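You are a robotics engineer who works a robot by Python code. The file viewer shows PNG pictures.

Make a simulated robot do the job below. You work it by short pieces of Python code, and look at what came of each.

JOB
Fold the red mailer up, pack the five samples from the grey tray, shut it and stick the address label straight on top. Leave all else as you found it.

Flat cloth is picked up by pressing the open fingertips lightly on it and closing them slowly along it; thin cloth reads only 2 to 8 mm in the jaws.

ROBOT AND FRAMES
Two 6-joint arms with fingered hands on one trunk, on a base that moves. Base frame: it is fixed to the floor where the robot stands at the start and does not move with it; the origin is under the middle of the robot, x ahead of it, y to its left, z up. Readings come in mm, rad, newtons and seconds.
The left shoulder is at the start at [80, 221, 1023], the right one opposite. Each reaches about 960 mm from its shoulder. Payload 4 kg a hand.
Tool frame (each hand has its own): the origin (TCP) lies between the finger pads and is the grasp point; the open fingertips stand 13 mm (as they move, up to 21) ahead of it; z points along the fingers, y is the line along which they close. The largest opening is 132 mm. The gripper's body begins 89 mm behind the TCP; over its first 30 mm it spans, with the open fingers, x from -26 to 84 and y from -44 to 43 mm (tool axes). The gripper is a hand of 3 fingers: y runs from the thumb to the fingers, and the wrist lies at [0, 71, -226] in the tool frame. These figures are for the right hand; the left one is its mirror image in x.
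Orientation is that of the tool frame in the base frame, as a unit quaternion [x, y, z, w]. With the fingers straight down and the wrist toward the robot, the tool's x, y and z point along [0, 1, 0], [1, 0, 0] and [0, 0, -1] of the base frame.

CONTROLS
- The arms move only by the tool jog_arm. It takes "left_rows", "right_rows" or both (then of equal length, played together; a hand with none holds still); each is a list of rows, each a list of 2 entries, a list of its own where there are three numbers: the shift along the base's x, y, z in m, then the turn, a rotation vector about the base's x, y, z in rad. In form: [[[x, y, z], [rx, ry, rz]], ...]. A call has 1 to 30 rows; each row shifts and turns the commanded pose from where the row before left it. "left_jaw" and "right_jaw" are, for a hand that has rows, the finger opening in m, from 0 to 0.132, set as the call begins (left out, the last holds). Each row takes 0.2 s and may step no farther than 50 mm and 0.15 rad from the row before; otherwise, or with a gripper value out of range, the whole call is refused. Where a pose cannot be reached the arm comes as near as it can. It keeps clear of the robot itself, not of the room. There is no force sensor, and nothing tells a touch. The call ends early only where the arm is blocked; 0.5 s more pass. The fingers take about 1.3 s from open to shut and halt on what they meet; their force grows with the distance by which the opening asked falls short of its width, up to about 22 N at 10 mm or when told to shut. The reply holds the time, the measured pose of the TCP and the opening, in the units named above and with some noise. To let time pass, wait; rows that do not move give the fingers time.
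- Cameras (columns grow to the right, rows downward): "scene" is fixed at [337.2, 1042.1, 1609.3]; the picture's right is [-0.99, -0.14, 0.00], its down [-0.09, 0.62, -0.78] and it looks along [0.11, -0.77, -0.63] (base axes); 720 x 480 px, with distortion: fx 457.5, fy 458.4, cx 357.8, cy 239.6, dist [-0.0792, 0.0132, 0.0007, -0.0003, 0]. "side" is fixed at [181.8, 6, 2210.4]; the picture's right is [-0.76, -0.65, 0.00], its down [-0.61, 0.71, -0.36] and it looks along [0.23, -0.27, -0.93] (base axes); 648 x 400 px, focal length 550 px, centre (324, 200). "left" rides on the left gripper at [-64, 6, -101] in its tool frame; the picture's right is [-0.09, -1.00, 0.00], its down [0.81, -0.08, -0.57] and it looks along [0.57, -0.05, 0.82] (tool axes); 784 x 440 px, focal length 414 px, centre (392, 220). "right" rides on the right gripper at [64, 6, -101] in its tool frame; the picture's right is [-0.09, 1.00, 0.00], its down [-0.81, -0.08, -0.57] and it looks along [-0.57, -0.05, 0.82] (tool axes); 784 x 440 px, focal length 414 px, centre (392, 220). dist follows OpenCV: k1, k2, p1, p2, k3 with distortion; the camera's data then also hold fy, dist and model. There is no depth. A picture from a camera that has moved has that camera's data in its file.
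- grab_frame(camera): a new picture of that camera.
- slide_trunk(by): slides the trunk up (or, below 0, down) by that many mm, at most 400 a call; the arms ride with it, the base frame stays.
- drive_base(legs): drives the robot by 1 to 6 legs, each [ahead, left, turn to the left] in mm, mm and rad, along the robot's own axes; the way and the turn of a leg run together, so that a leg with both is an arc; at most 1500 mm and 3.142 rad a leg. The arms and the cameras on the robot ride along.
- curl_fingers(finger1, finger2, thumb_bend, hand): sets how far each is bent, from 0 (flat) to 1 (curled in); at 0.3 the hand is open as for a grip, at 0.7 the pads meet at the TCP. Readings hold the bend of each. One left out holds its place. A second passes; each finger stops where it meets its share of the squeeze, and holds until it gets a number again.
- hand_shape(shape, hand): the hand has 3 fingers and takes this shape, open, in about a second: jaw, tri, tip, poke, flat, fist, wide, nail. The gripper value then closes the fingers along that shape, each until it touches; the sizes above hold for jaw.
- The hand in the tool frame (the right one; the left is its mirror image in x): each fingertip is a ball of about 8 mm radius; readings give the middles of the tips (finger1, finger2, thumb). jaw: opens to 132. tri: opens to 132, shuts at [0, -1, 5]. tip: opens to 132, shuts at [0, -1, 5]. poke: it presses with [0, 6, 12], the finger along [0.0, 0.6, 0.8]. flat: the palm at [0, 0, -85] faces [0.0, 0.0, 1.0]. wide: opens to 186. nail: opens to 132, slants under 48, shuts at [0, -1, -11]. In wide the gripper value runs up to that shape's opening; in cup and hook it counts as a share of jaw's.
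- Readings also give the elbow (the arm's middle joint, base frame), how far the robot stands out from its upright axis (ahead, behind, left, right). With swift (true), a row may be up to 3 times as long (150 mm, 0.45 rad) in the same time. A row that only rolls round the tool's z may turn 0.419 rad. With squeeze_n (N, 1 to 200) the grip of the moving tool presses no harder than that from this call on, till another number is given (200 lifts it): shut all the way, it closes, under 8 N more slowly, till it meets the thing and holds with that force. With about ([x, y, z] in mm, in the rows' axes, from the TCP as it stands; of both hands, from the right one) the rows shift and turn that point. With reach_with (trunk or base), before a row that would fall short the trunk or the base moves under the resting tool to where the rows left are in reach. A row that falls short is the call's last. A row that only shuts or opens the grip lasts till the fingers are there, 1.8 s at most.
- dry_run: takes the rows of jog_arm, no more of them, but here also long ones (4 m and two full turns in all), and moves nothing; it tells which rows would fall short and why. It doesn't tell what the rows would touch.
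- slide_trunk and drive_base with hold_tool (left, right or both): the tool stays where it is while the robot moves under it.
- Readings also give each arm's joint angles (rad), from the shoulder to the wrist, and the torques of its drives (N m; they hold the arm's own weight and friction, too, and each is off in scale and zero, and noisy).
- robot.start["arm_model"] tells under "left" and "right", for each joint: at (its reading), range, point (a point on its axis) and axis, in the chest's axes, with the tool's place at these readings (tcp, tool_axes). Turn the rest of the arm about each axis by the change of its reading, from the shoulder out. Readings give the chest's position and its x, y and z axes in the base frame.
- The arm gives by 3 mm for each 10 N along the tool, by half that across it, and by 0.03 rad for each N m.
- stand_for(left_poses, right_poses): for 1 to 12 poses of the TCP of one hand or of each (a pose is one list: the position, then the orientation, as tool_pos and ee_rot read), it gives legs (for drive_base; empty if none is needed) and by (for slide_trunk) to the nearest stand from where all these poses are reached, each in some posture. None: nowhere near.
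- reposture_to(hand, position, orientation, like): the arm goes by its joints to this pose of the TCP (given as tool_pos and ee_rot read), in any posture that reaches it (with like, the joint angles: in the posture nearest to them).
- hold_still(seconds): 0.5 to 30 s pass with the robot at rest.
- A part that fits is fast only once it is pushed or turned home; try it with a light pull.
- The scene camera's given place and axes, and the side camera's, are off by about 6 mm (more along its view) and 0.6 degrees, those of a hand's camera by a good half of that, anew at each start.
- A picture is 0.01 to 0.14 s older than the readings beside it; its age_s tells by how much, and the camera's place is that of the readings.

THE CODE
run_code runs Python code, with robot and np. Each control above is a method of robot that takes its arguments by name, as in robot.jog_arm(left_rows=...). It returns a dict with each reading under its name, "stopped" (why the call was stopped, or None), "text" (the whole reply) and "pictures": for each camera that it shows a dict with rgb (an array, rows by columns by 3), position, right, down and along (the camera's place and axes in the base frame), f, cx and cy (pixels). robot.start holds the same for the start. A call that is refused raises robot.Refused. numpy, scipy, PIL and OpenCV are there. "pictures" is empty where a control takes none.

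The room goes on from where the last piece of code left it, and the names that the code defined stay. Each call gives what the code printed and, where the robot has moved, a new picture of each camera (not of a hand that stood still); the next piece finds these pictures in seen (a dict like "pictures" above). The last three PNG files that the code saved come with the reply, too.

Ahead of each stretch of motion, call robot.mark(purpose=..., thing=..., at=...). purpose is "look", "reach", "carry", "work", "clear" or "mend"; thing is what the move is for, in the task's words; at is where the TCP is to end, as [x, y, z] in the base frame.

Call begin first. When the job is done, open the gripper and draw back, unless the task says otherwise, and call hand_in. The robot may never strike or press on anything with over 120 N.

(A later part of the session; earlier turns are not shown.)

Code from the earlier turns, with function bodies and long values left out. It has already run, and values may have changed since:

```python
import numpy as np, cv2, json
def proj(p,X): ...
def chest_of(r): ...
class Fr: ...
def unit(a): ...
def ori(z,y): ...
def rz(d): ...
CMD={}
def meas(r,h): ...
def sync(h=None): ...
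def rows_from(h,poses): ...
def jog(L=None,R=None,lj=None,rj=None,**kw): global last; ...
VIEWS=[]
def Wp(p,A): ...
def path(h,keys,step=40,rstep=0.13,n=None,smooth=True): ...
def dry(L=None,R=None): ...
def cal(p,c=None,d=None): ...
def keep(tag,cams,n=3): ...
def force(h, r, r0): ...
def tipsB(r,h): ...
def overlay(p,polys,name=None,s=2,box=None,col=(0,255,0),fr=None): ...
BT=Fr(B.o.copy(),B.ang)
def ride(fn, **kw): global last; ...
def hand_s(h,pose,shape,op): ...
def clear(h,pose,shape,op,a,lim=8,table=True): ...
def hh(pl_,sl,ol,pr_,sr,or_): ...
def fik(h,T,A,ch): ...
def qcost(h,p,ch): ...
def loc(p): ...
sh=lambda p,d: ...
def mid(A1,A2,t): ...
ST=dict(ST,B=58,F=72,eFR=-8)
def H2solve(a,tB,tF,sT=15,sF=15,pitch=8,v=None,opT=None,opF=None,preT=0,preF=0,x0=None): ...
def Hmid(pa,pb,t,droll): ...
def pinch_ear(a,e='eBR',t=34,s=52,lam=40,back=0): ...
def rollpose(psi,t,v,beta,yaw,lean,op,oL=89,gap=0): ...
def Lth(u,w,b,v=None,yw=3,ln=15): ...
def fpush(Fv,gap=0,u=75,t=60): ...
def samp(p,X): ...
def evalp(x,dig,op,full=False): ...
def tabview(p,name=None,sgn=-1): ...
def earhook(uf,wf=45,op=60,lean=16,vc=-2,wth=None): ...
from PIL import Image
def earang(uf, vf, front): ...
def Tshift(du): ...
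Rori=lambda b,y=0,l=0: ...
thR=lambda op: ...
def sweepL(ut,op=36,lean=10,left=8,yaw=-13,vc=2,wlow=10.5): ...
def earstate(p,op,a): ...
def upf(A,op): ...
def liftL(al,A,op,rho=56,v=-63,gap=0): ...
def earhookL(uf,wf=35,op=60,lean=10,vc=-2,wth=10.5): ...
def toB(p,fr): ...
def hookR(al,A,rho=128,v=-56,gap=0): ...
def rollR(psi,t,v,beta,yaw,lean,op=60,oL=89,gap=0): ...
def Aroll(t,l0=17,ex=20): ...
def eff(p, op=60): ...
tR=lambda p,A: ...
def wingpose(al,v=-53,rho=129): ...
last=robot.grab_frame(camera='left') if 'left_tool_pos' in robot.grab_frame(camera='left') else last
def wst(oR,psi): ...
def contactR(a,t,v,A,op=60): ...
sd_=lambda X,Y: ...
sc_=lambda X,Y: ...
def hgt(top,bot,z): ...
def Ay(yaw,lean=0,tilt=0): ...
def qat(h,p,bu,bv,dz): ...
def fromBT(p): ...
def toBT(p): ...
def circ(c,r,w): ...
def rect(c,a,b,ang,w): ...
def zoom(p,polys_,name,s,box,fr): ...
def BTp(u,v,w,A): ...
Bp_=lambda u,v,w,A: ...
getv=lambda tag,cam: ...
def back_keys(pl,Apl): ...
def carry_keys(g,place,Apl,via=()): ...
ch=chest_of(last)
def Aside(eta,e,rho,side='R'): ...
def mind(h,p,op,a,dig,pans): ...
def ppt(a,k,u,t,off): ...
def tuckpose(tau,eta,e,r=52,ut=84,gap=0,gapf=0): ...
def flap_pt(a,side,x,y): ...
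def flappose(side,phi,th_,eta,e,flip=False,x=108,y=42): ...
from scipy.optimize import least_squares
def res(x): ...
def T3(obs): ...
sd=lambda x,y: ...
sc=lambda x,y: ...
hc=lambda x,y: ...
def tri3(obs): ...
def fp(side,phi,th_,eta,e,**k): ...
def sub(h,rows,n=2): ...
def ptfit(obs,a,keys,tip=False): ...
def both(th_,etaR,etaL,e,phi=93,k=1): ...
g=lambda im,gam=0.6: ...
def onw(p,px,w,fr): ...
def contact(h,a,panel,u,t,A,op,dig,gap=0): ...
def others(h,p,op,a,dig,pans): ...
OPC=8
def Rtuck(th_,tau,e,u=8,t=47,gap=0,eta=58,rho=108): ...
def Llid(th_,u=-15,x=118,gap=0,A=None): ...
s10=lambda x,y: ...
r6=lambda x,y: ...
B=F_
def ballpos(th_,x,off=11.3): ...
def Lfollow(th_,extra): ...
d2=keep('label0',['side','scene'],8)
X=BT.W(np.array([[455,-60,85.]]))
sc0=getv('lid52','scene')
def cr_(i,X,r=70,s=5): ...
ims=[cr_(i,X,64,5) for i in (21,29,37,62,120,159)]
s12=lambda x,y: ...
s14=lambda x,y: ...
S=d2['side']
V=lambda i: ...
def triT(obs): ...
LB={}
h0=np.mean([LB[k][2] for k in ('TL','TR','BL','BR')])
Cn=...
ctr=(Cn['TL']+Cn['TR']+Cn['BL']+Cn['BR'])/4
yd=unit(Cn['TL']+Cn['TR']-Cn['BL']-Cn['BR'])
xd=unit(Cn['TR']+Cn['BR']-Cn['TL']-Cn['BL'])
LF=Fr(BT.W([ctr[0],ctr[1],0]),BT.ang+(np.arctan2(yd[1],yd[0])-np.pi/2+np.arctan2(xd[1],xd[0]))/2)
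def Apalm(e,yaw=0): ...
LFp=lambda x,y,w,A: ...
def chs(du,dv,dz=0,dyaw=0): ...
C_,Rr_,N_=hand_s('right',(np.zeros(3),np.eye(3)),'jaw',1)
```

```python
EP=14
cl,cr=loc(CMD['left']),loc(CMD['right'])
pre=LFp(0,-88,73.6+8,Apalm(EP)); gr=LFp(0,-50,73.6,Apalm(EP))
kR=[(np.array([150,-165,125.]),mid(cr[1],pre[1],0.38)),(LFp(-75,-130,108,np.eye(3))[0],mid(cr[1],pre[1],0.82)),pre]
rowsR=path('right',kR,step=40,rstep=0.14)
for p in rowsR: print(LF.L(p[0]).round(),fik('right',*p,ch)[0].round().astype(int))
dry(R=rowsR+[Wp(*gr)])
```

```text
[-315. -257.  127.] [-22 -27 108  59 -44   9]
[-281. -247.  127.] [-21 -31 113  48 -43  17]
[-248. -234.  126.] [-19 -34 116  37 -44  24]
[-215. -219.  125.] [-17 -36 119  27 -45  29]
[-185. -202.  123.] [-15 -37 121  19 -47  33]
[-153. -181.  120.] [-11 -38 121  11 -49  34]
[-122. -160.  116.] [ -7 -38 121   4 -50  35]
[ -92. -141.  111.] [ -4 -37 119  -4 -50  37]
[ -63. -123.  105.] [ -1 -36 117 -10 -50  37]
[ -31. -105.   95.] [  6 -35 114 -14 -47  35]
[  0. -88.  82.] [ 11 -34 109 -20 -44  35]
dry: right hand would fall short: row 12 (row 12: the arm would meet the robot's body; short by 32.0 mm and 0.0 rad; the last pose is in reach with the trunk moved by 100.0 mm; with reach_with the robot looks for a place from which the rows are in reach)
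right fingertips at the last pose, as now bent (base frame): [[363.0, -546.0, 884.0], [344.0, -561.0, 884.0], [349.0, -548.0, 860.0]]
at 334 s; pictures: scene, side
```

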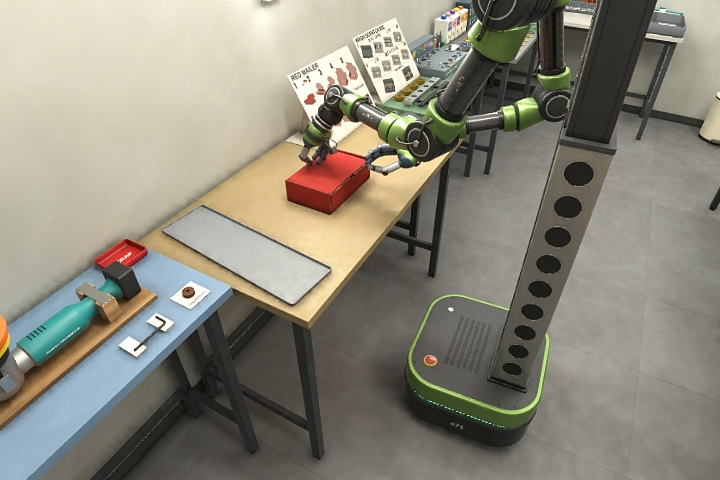

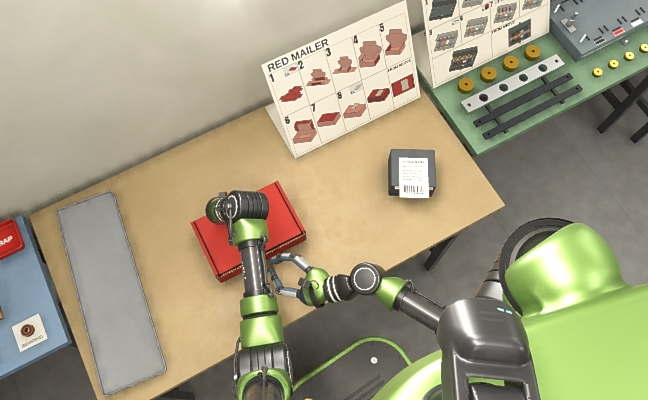

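```python
def drydz(rows,dz):
    # emulate a higher trunk: poses dz lower
    R_=[(p[0]-np.array([0,0,dz]),p[1]) for p in rows]
    t=robot.dry_run(right_rows=rows_from('right',R_))['text']; return t.split('\n')[0][:230]
for dz,yaw,e in ((0,12,14),(0,20,14),(0,28,14),(60,12,14),(110,0,14),(110,0,8),(110,8,14)):
    A=Apalm(e,yaw); z=A[:,2]; g0=np.array([0,-50,73.6])
    K=[LFp(-75,-130,108,A),LFp(*(g0-z*38),A),LFp(*g0,A),LFp(0,-56,88,Apalm(e-4,yaw)),LFp(-10,-66,120,A),LFp(-90,-90,160,Apalm(e+6,yaw+8))]
    print(dz,yaw,e,fik('right',*Wp(*K[2]),chs(0,0,dz))[0].round(),drydz([Wp(*k) for k in K],dz))
```

```text
0 12 14 [ 29. -29. 105.   6. -41. -10.] right hand would fall short: row 2, 3, 4, 5, 6 (row 2: the arm would meet the robot's body; short by 52.0 mm and 0.0 rad; another posture of the arm reaches the last pose; with reach_with the robot looks for a place from which the
0 20 14 [ 38. -28. 104.  19. -45. -33.] right hand would fall short: row 2, 3, 4, 5, 6 (row 2: the arm would meet the robot's body; short by 85.0 mm and 0.0 rad; the last pose is in reach with the trunk moved by 100.0 mm; with reach_with the robot looks for a place from
0 28 14 [ 45. -26. 103.  28. -51. -51.] right hand would fall short: row 1, 2, 3, 4, 5, 6 (row 1: the arm would meet the robot's body; short by 32.0 mm and 0.14 rad; no clear posture reaches the last pose from here; it does with the base 0.0 mm ahead and 100.0 to the le
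60 12 14 [ 29. -25.  92.   7. -31. -11.] right hand would fall short: row 2, 3, 4, 5, 6 (row 2: the arm would meet the robot's body; short by 49.0 mm and 0.0 rad; another posture of the arm reaches the last pose; with reach_with the robot looks for a place from which the
110 0 14 [ 16. -20.  79. -25. -27.  39.] every row is in reach
110 0 8 [ 15. -19.  73. -44. -20.  58.] every row is in reach
110 8 14 [ 25. -21.  79.  -3. -23.   5.] right hand would fall short: row 2, 3, 4, 5 (row 2: the arm would meet the robot's body; short by 27.0 mm and 0.0 rad; another posture of the arm reaches the last pose; with reach_with the robot looks for a place from which the ro
at 334 s; pictures: scene, side
```

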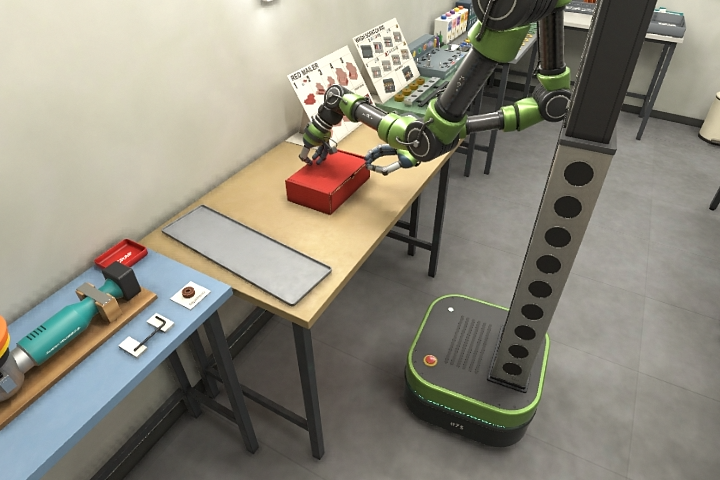

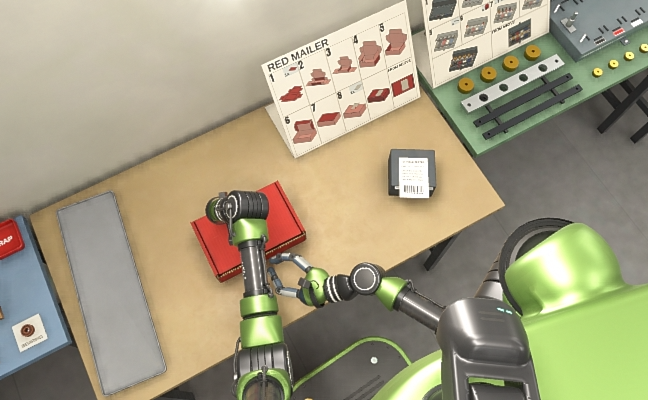

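```python
def drysh(rows,du,dv,h='right'):
    s=BT.R@np.array([du,dv,0.]); R_=[(p[0]-s,p[1]) for p in rows]
    t=robot.dry_run(**{h+'_rows':rows_from(h,R_)})['text']; return t.split('\n')[0][:200]
for du,dv in ((70,-70),(90,-50),(60,-50)):
  for yaw,e in ((0,14),(5,14)):
    A=Apalm(e,yaw); z=A[:,2]; g0=np.array([0,-50,73.6])
    K=[LFp(-75,-130,108,A),LFp(*(g0-z*38),A),LFp(*g0,A),LFp(0,-60,88,Apalm(e-6,yaw)),LFp(0,-110,120,A),LFp(-90,-110,160,Apalm(e+6,yaw+8)),Bp_(200,-60,170,Apalm(25,-12)),Bp_(15,-40,135,Apalm(35)),Bp_(15,-52,95,Apalm(38))]
    print(du,dv,yaw,e,fik('right',*Wp(*K[2]),chs(du,dv))[0].round(),drysh([Wp(*k) for k in K],du,dv))
  l=Llid(92,u=15,x=45,A=Ay(-20,22,5)); print('  L',qcost('left',l,chs(du,dv)),hh(l,'jaw',OPC,Bp_(15,-52,95,Apalm(38)),'jaw',1),hh(l,'jaw',OPC,Bp_(15,-40,135,Apalm(35)),'jaw',1))
print(np.degrees(BT.ang),last['robot x, y, heading'])
```

```text
70 -70 0 14 [ -5. -19.  99. -28. -54.  51.] right hand would fall short: row 8, 9 (row 8: the arm would meet the other arm; short by 154.0 mm and 0.227 rad; the last pose is in reach with the trunk moved by -200.0 mm; with reach_with the robot 
70 -70 5 14 [ -1. -20. 100. -24. -50.  42.] right hand would fall short: row 8, 9 (row 8: the arm would meet the other arm; short by 154.0 mm and 0.227 rad; the last pose is in reach with the trunk moved by -200.0 mm; with reach_with the robot 
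  L (0, array([-15.99,  25.96,  64.54, -34.15, -67.3 , -85.09])) (18, 'cam', 'f1m') (3, 'cam', 'f1m')
90 -50 0 14 [-10. -21. 100. -30. -56.  57.] right hand would fall short: row 8, 9 (row 8: the arm would meet the other arm; short by 166.0 mm and 0.244 rad; the last pose is in reach with the trunk moved by -150.0 mm; with reach_with the robot 
90 -50 5 14 [ -7. -23. 101. -27. -52.  48.] right hand would fall short: row 8, 9 (row 8: the arm would meet the other arm; short by 166.0 mm and 0.244 rad; the last pose is in reach with the trunk moved by -150.0 mm; with reach_with the robot 
  L (0, array([-14.45,  21.47,  71.45, -33.03, -68.48, -87.92])) (18, 'cam', 'f1m') (3, 'cam', 'f1m')
60 -50 0 14 [ -3. -22. 101. -27. -52.  49.] right hand would fall short: row 8, 9 (row 8: the arm would meet the other arm; short by 134.0 mm and 0.192 rad; the last pose is in reach with the trunk moved by 100.0 mm; with reach_with the robot l
60 -50 5 14 [  1. -23. 102. -22. -48.  39.] right hand would fall short: row 8, 9 (row 8: the arm would meet the other arm; short by 134.0 mm and 0.192 rad; the last pose is in reach with the trunk moved by 100.0 mm; with reach_with the robot l
  L (0, array([-17.63,  22.93,  69.24, -34.35, -69.61, -84.64])) (18, 'cam', 'f1m') (3, 'cam', 'f1m')
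-16.446225164615907 [48.2, -59.5, -0.282]
at 334 s; pictures: scene, side
```

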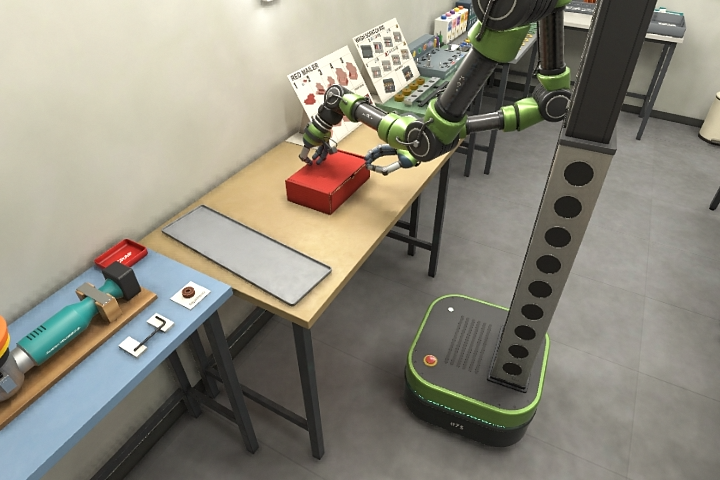

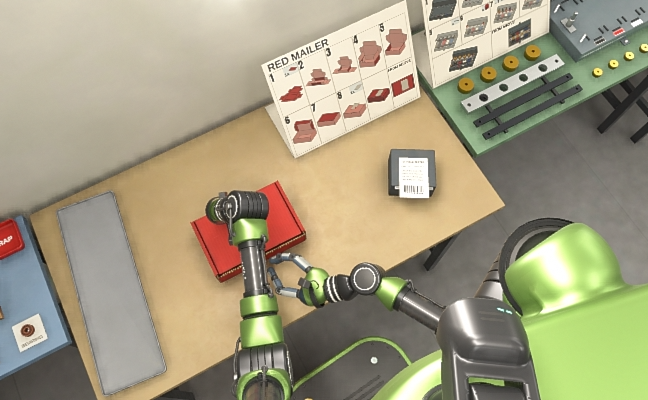

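```python
c2=chs(65,-55); out=[]
for yaw in (-20,-40,-55,-70):
    for lean in (0,10,20,30):
        for tilt in (-20,-10,0,10,20,30):
            A=Ay(yaw,lean,tilt); l=Llid(92,u=15,x=38,A=A); c_,q=qcost('left',l,c2)
            if c_<1:
                h1=hh(l,'jaw',OPC,Bp_(15,-52,95,Apalm(38)),'jaw',1); h2=hh(l,'jaw',OPC,Bp_(15,-40,135,Apalm(35)),'jaw',1)
                out.append((min(h1[0],h2[0]),yaw,lean,tilt,np.round(A[:,2],2).tolist(),q.round().astype(int).tolist(),h1,h2))
for o in sorted(out,key=lambda o:-o[0])[:14]: print(o)
```

```text
(40, -70, 20, 10, [0.38, -0.05, -0.93], [-9, 32, 56, 5, -53, -152], (56, 'f1m', 'f1d'), (40, 'f1p', 'f1T'))
(38, -70, 30, 10, [0.52, 0.01, -0.85], [-5, 29, 58, 18, -49, -159], (53, 'f1m', 'f1d'), (38, 'f1p', 'f1T'))
(36, -55, 20, 10, [0.38, 0.05, -0.93], [-10, 29, 61, -7, -55, -132], (53, 'f1m', 'f1d'), (36, 'f1p', 'f1T'))
(35, -20, 0, 30, [0.47, -0.17, -0.87], [-10, 47, 32, -10, -76, -102], (49, 'f1d', 'f2T'), (35, 'cam', 'f1m'))
(34, -55, 10, 0, [0.14, 0.1, -0.98], [-16, 29, 61, -26, -57, -122], (50, 'wrist', 'wrist'), (34, 'f1p', 'f2T'))
(34, -70, 10, 0, [0.16, 0.06, -0.98], [-15, 28, 63, -15, -52, -141], (49, 'wrist', 'wrist'), (34, 'f1p', 'f1d'))
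(32, -40, 20, 10, [0.35, 0.15, -0.93], [-12, 27, 63, -18, -59, -113], (51, 'f1p', 'f1d'), (32, 'f1p', 'f1d'))
(30, -55, 30, 10, [0.5, 0.14, -0.85], [-7, 25, 65, 3, -48, -136], (48, 'f1p', 'f1d'), (30, 'f1p', 'f1T'))
(30, -70, 20, 30, [0.45, -0.37, -0.81], [-6, 46, 30, 17, -60, -164], (37, 'f1d', 'f1d'), (30, 'f1m', 'f1T'))
(29, -40, 0, 20, [0.26, -0.22, -0.94], [-14, 43, 39, -18, -73, -117], (40, 'f1d', 'f2d'), (29, 'f1m', 'f2T'))
(29, -40, 10, 30, [0.48, -0.21, -0.85], [-9, 40, 44, -2, -70, -125], (39, 'f1d', 'f2d'), (29, 'f1m', 'f1T'))
(29, -55, 10, 30, [0.41, -0.32, -0.85], [-9, 45, 34, 2, -65, -141], (39, 'f1d', 'f2d'), (29, 'f1m', 'f1T'))
(29, -70, 0, 0, [0.0, 0.0, -1.0], [-16, 30, 60, -23, -56, -142], (46, 'f1m', 'f1d'), (29, 'f1p', 'f1T'))
(29, -70, 20, 0, [0.32, 0.12, -0.94], [-11, 25, 66, -4, -47, -145], (41, 'wrist', 'wrist'), (29, 'f1p', 'f1d'))
at 334 s; pictures: none, as the robot has not moved
```

```python
AL4=Ay(-50,20,10); sft=BT.R@np.array([65,-55,0.]); sB=sft@B.R
cl,cr=loc(CMD['left']),loc(CMD['right'])
waitL=Bp_(-45,55,150,AL4); pre=LFp(0,-100,73.6+14,Apalm(EP))
kL=[sh(cl,[0,0,20]),(np.array([-40,72,138.]),mid(cl[1],AL4,0.45)),sh(waitL,-sB)]
preS=sh(pre,-sB)
kR=[((cr[0]+preS[0])/2+[0,-12,12],mid(cr[1],pre[1],0.55)),preS]
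rowsR=path('right',kR,step=42,rstep=0.14); rowsL=path('left',kL,n=len(rowsR))
a=dict(ST); print(len(rowsR),[min(list(clear('left',loc(p),'jaw',OPC,a,30).values())+[30]) for p in rowsL],[min(list(clear('right',loc(p),'jaw',30,a,40).values())+[40]) for p in rowsR])
print(LF.L(rowsR[-1][0]).round(),clear('right',pre,'jaw',30,a,40))
if dry(rowsL,rowsR):
    robot.mark(purpose='reach',thing='address label',at=Wp(*pre)[0].tolist())
    jog(rowsL,rowsR,rj=26)
    d=keep('lifted',['side','scene','left','right'],3)
    Image.fromarray(cv2.resize(g(d['scene']['rgb'][130:220,275:385],0.7),None,fx=10,fy=10,interpolation=cv2.INTER_CUBIC)).save('c.png')
```

```text
11 [15, 25, 30, 30, 30, 30, 30, 30, 30, 30, 30] [40, 40, 40, 40, 40, 40, 40, 40, 40, 40, 38]
[-85. -92.  88.] {'thm/table': 38}
dry: every row is in reach
left n 11 at [-113.7  103.7  149.8] err [ 0.6 -0.7 -0.2] rot err [0.004, -0.0, 0.002] w 9.4
right n 11 at [ 327.5 -120.6   88. ] err [ 0.8 -0.5  0.4] rot err [0.003, 0.002, 0.001] w 26.1
["left joints allow a turn about the tool's z of: [0.524, -1.92]", "right joints allow a turn about the tool's z of: [1.047, -4.014]"]
at 337 s; pictures: scene, right, left, side, c.png
```

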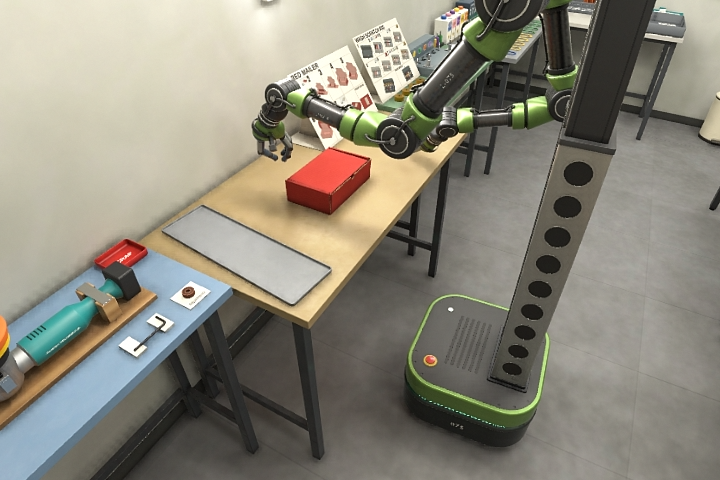

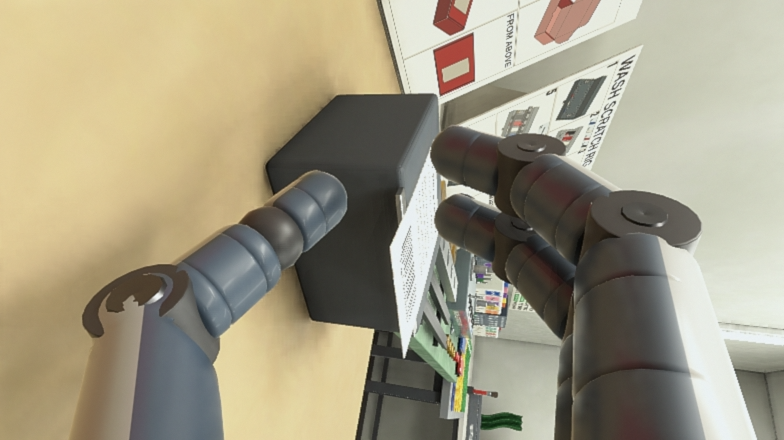

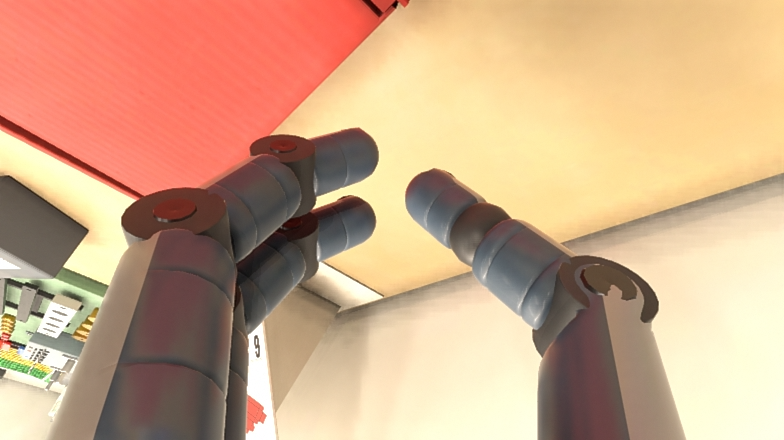

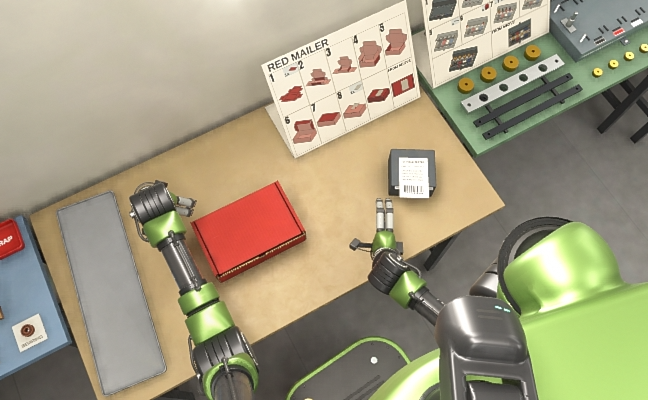

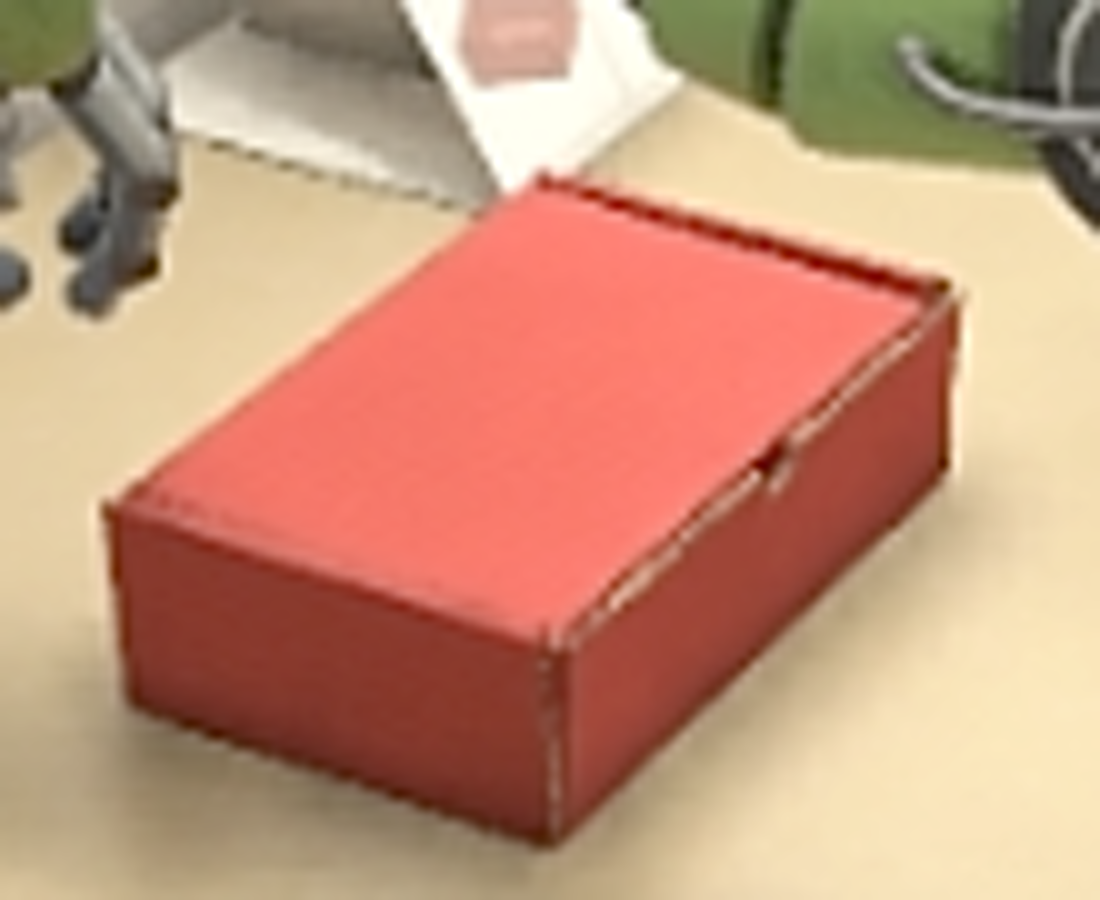

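```python
dbox=keep('boxshut',['side','scene'],8)
Rc=d['right']
print('BL',triT([(S:=d2['side'],s12(354,751),1),(Rc,(390.5,243),.5),(V(279),(556,343),.3)])[0].round(1),'BR',triT([(S,s12(711,756),1),(Rc,(404,357),.5)])[0].round(1))
print(proj(Rc,LF.W(np.array([[-38,-57.5,73.6],[38,-57.5,73.6],[-38,57.5,73.6],[-50,-35,72]]))).round(1))
hd=last['robot x, y, heading'][2]; leg=rz(-np.degrees(hd))@sft; print(leg.round(1))
ride(robot.drive_base,legs=[[float(leg[0]),float(leg[1]),0.]])
ch=chest_of(last); sync()
print(LF.L(meas(last,'right')[0]).round(1),B.L(meas(last,'left')[0]).round(1))
d=keep('prelabel',['side','right'],3)
lab=lambda w=73.6:[[(-38,-57.5,w),(38,-57.5,w),(38,57.5,w),(-38,57.5,w),(-38,-57.5,w)],[(-50,-35,w-1),(50,-35,w-1)]]
overlay(d['right'],lab(),'c.png',2,fr=LF)
```

```text
BL [ 389.8 -111.8   74.6] BR [ 452.7 -156.2   74.3]
[[388.1 246.5]
 [402.5 357.4]
 [431.9 135.2]
 [394.2 194.9]]
[-55.3 -64.7   0. ]
stopped None [ -20.7  -105.1    -0.28] [('left', array([ 1.6, -1.3, -0.3])), ('right', array([ 0.9, -1.2,  0.6]))]
[  -1.1 -100.    88.2] [-45.3  55.4 149.7]
at 339 s; pictures: scene, right, left, side, c.png
```

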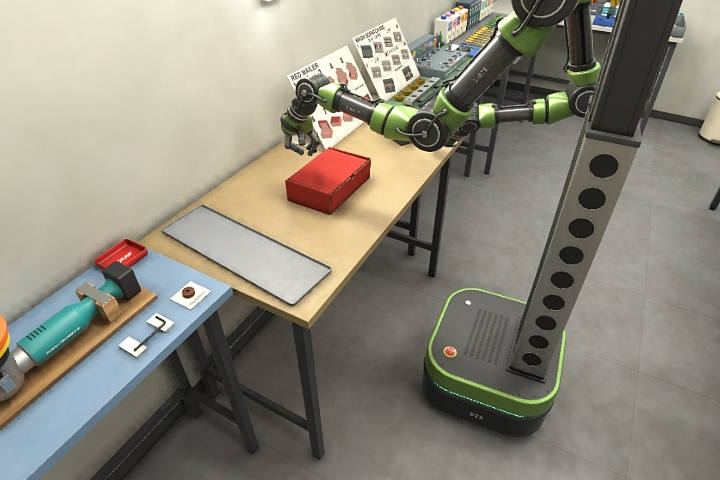

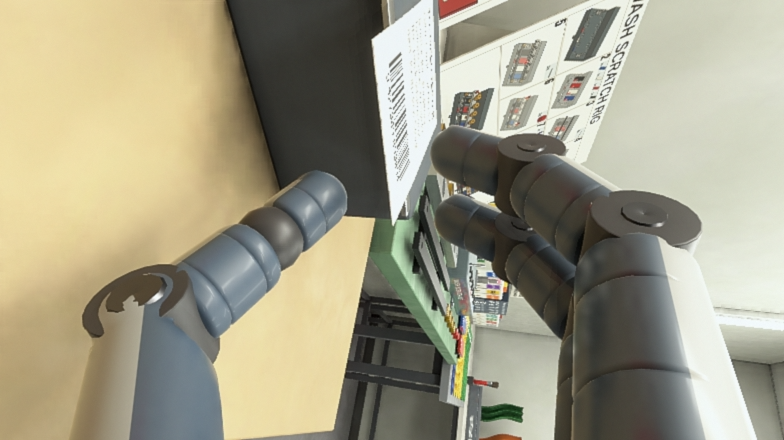

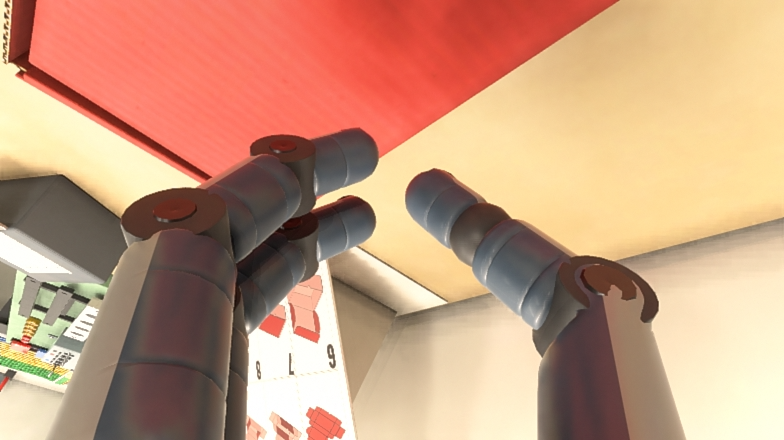

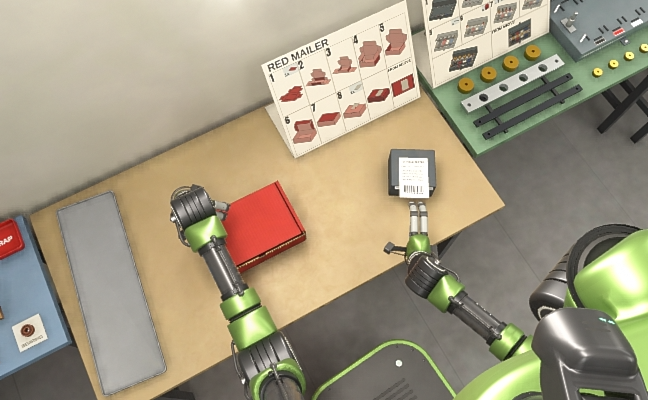

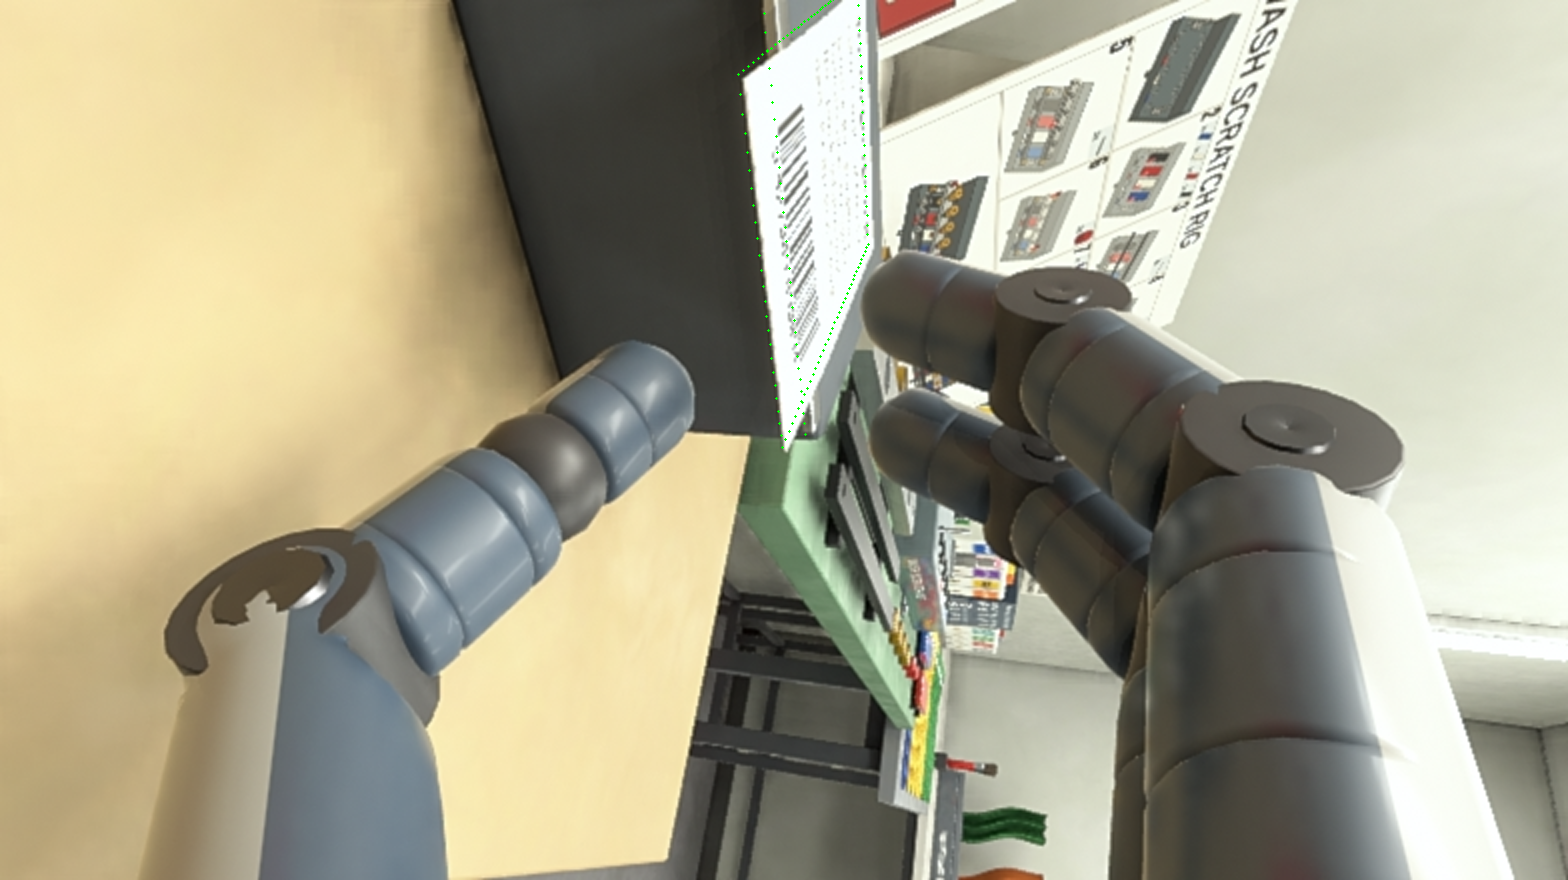

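```python
EG=7
gr=loc((LF.W([0,-46.5,74.4])-LF.R@Apalm(EG)@np.array([0,0,4.5]),LF.R@Apalm(EG)))
rowsR=path('right',[LFp(0,-72,77.5,Apalm(9)),gr],n=4)
print([clear('right',loc(p),'jaw',26,ST,40) for p in rowsR],fik('right',*rowsR[-1],ch)[0].round())
if dry(R=rowsR):
    jog(R=rowsR)
    d=keep('atlabel',['right'],3)
    overlay(d['right'],lab(74.4),'c.png',2,fr=LF); rR1=last
    print(LF.L(B.W(tipsB(last,'right'))).round(1))
```

```text
[{'thp/table': 37, 'thm/table': 33}, {'thp/table': 30, 'thm/table': 27, 'thd/table': 40}, {'thp/table': 26, 'thm/table': 23, 'thd/table': 37}, {'thp/table': 24, 'thm/table': 21, 'thd/table': 36}] [ -6. -21.  96. -38. -46.  61.]
dry: every row is in reach
right n 4 at [ 422.3 -126.1   75.1] err [1.7 1.  0.1] rot err [-0.002, -0.003, -0.005] w 26.1
["right joints allow a turn about the tool's z of: [0.698, -3.491]"]
[[-11.7 -41.1  95.4]
 [ 13.  -42.3  95.7]
 [  0.6 -47.8  52.9]]
at 340 s; pictures: scene, right, side, c.png
```

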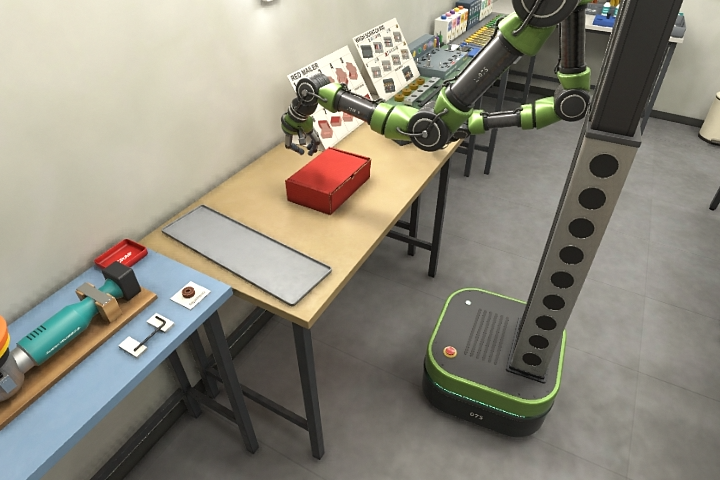

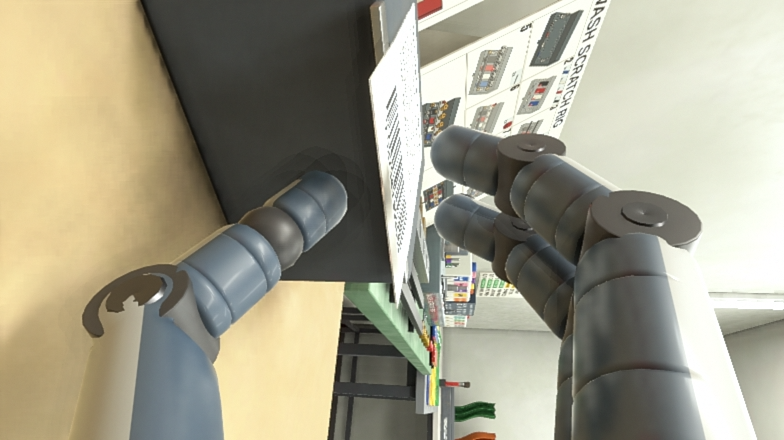

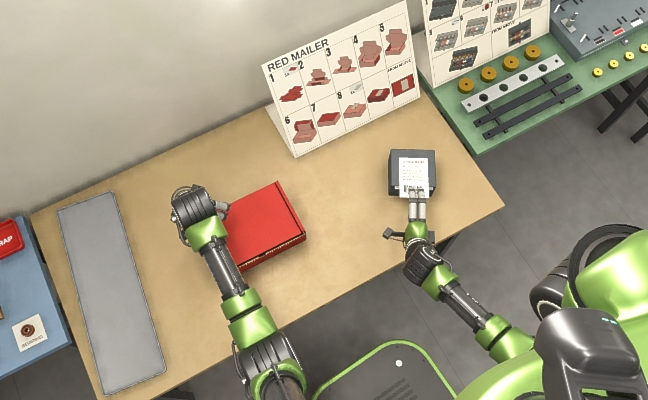

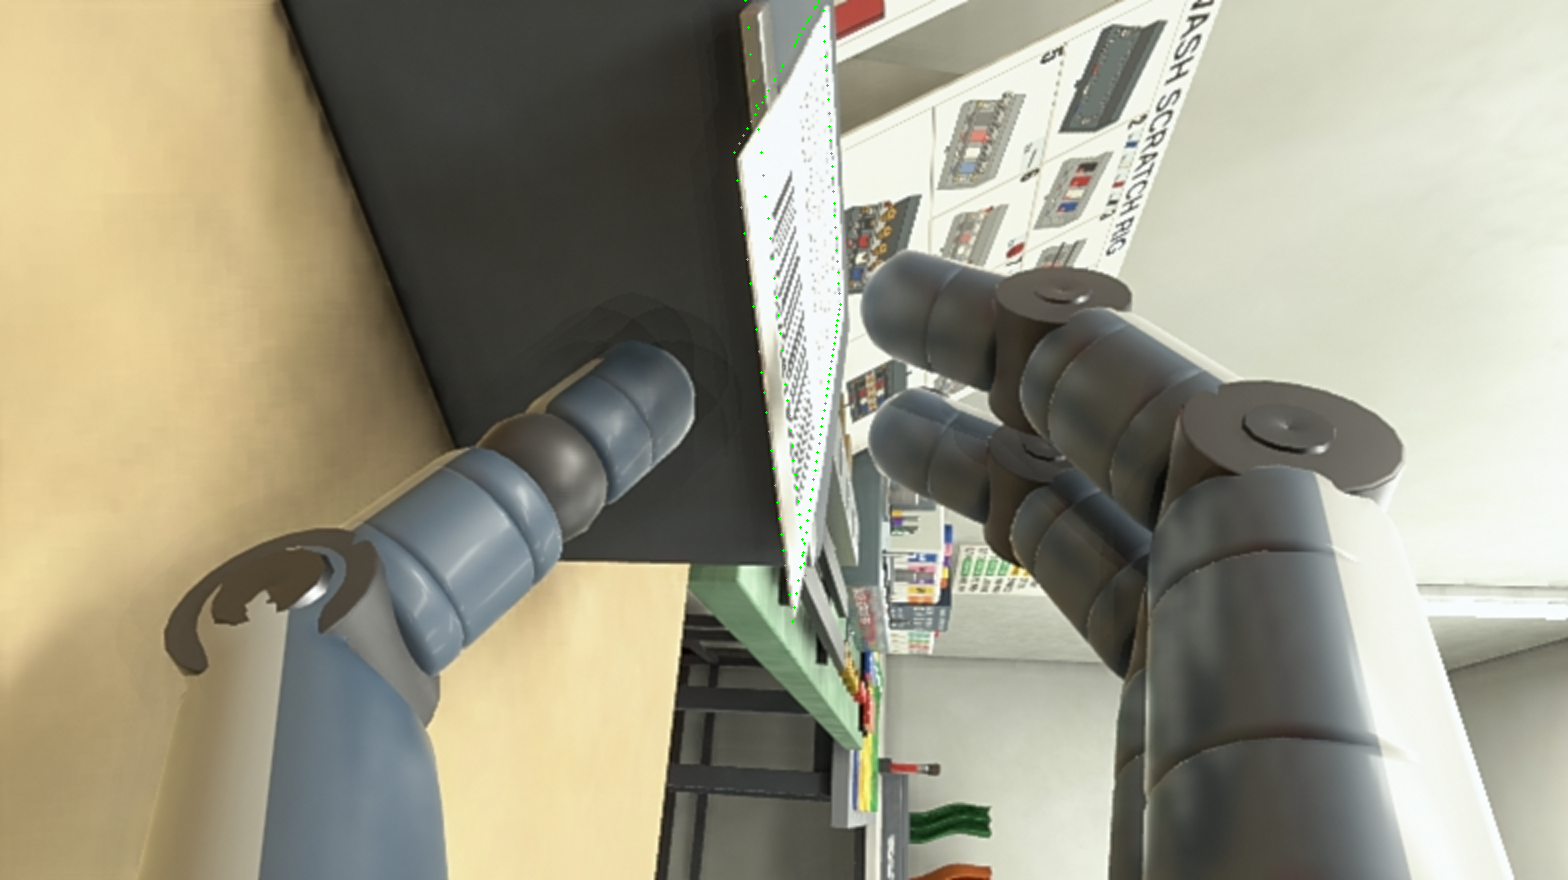

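```python
jog(R=[CMD['right']],rj=0)
d=keep('gotlabel',['right','side'],3)
overlay(d['right'],lab(74.4),'c.png',2,fr=LF)
print(LF.L(B.W(tipsB(last,'right'))).round(1),last['right_fingertips'],force('right',last,rR1))
```

```text
right n 1 at [ 423.6 -124.8   75.6] err [3.  2.3 0.6] rot err [0.001, -0.002, -0.002] w 0.2
["right joints allow a turn about the tool's z of: [0.698, -3.491]"]
[[-10.4 -41.7  81.7]
 [ 13.6 -42.2  82.2]
 [  0.7 -46.8  69.1]] [[11.9, 6.8, 4.9], [-12.2, 7.2, 4.5], [0.7, -6.4, 1.4]] [-1.4 -2.3 -1.5]
at 342 s; pictures: scene, right, side, c.png
```

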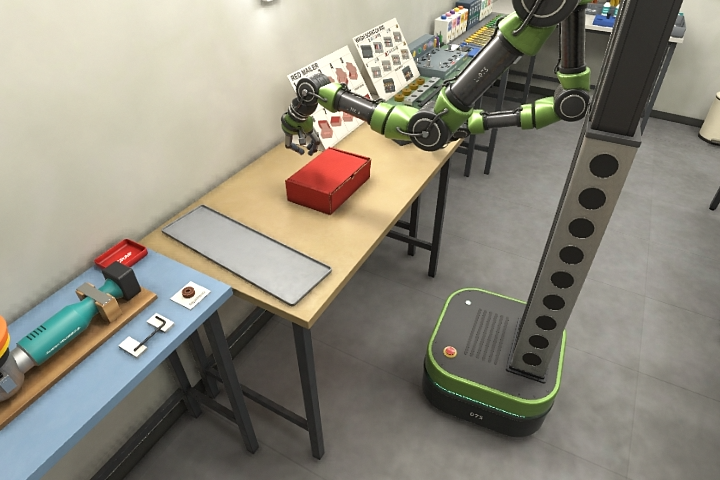

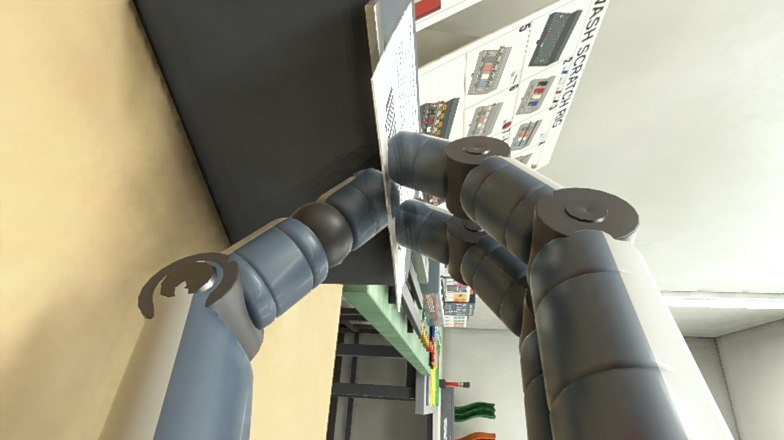

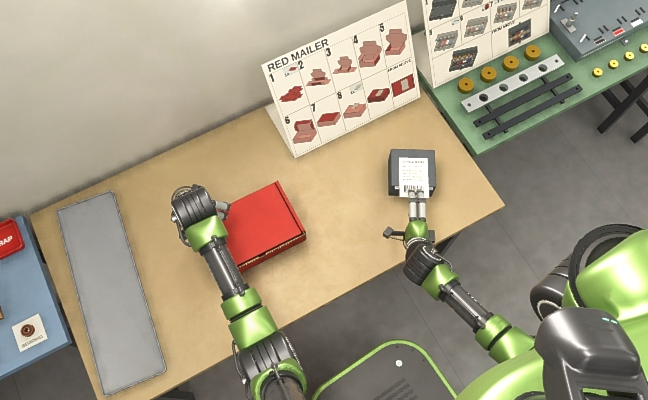

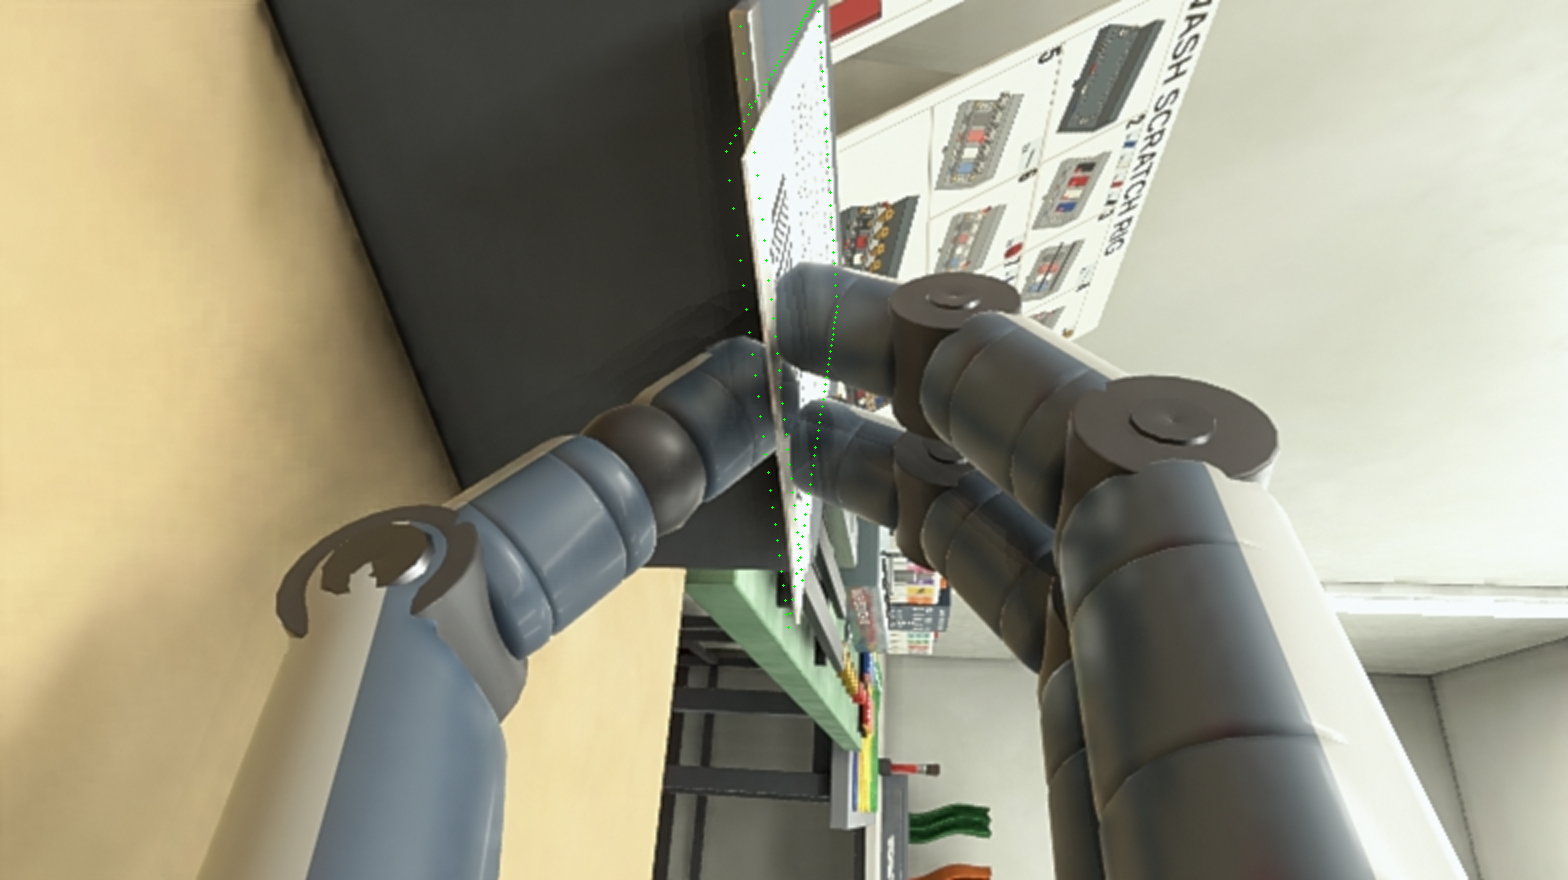

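```python
cr=loc(CMD['right']); dv=lambda x,y,w:(LF.R@np.array([x,y,w]))@B.R
rowsR=[Wp(*sh(cr,dv(0,y,w))) for y,w in ((0,5),(0,12),(0,20),(-1,28))]
robot.mark(purpose='carry',thing='address label',at=Wp(*Bp_(15,-52,95,Apalm(38)))[0].tolist())
r5=last
jog(R=rowsR,rj=0)
d=keep('peel1',['right','side','scene'],3)
overlay(d['right'],lab(74.4),'c.png',2,fr=LF)
Image.fromarray(cv2.resize(d['side']['rgb'][135:215,370:455],None,fx=12,fy=12,interpolation=cv2.INTER_CUBIC)).save('a.png')
print(LF.L(B.W(tipsB(last,'right'))).round(1),last['right_fingertips'],force('right',last,r5))
```

```text
right n 4 at [ 421.1 -128.1  102.7] err [ 1.  -0.1 -0.3] rot err [-0.004, -0.001, -0.005] w 0.3
["right joints allow a turn about the tool's z of: [0.873, -3.665]"]
[[-10.5 -46.2 108.1]
 [ 13.3 -46.3 107.9]
 [  0.5 -50.4  96.9]] [[11.4, 6.1, 4.6], [-12.3, 5.8, 4.6], [0.4, -5.6, 1.8]] [ 0.5 -1.4  4.3]
at 343 s; pictures: scene, right, side, c.png, a.png
```

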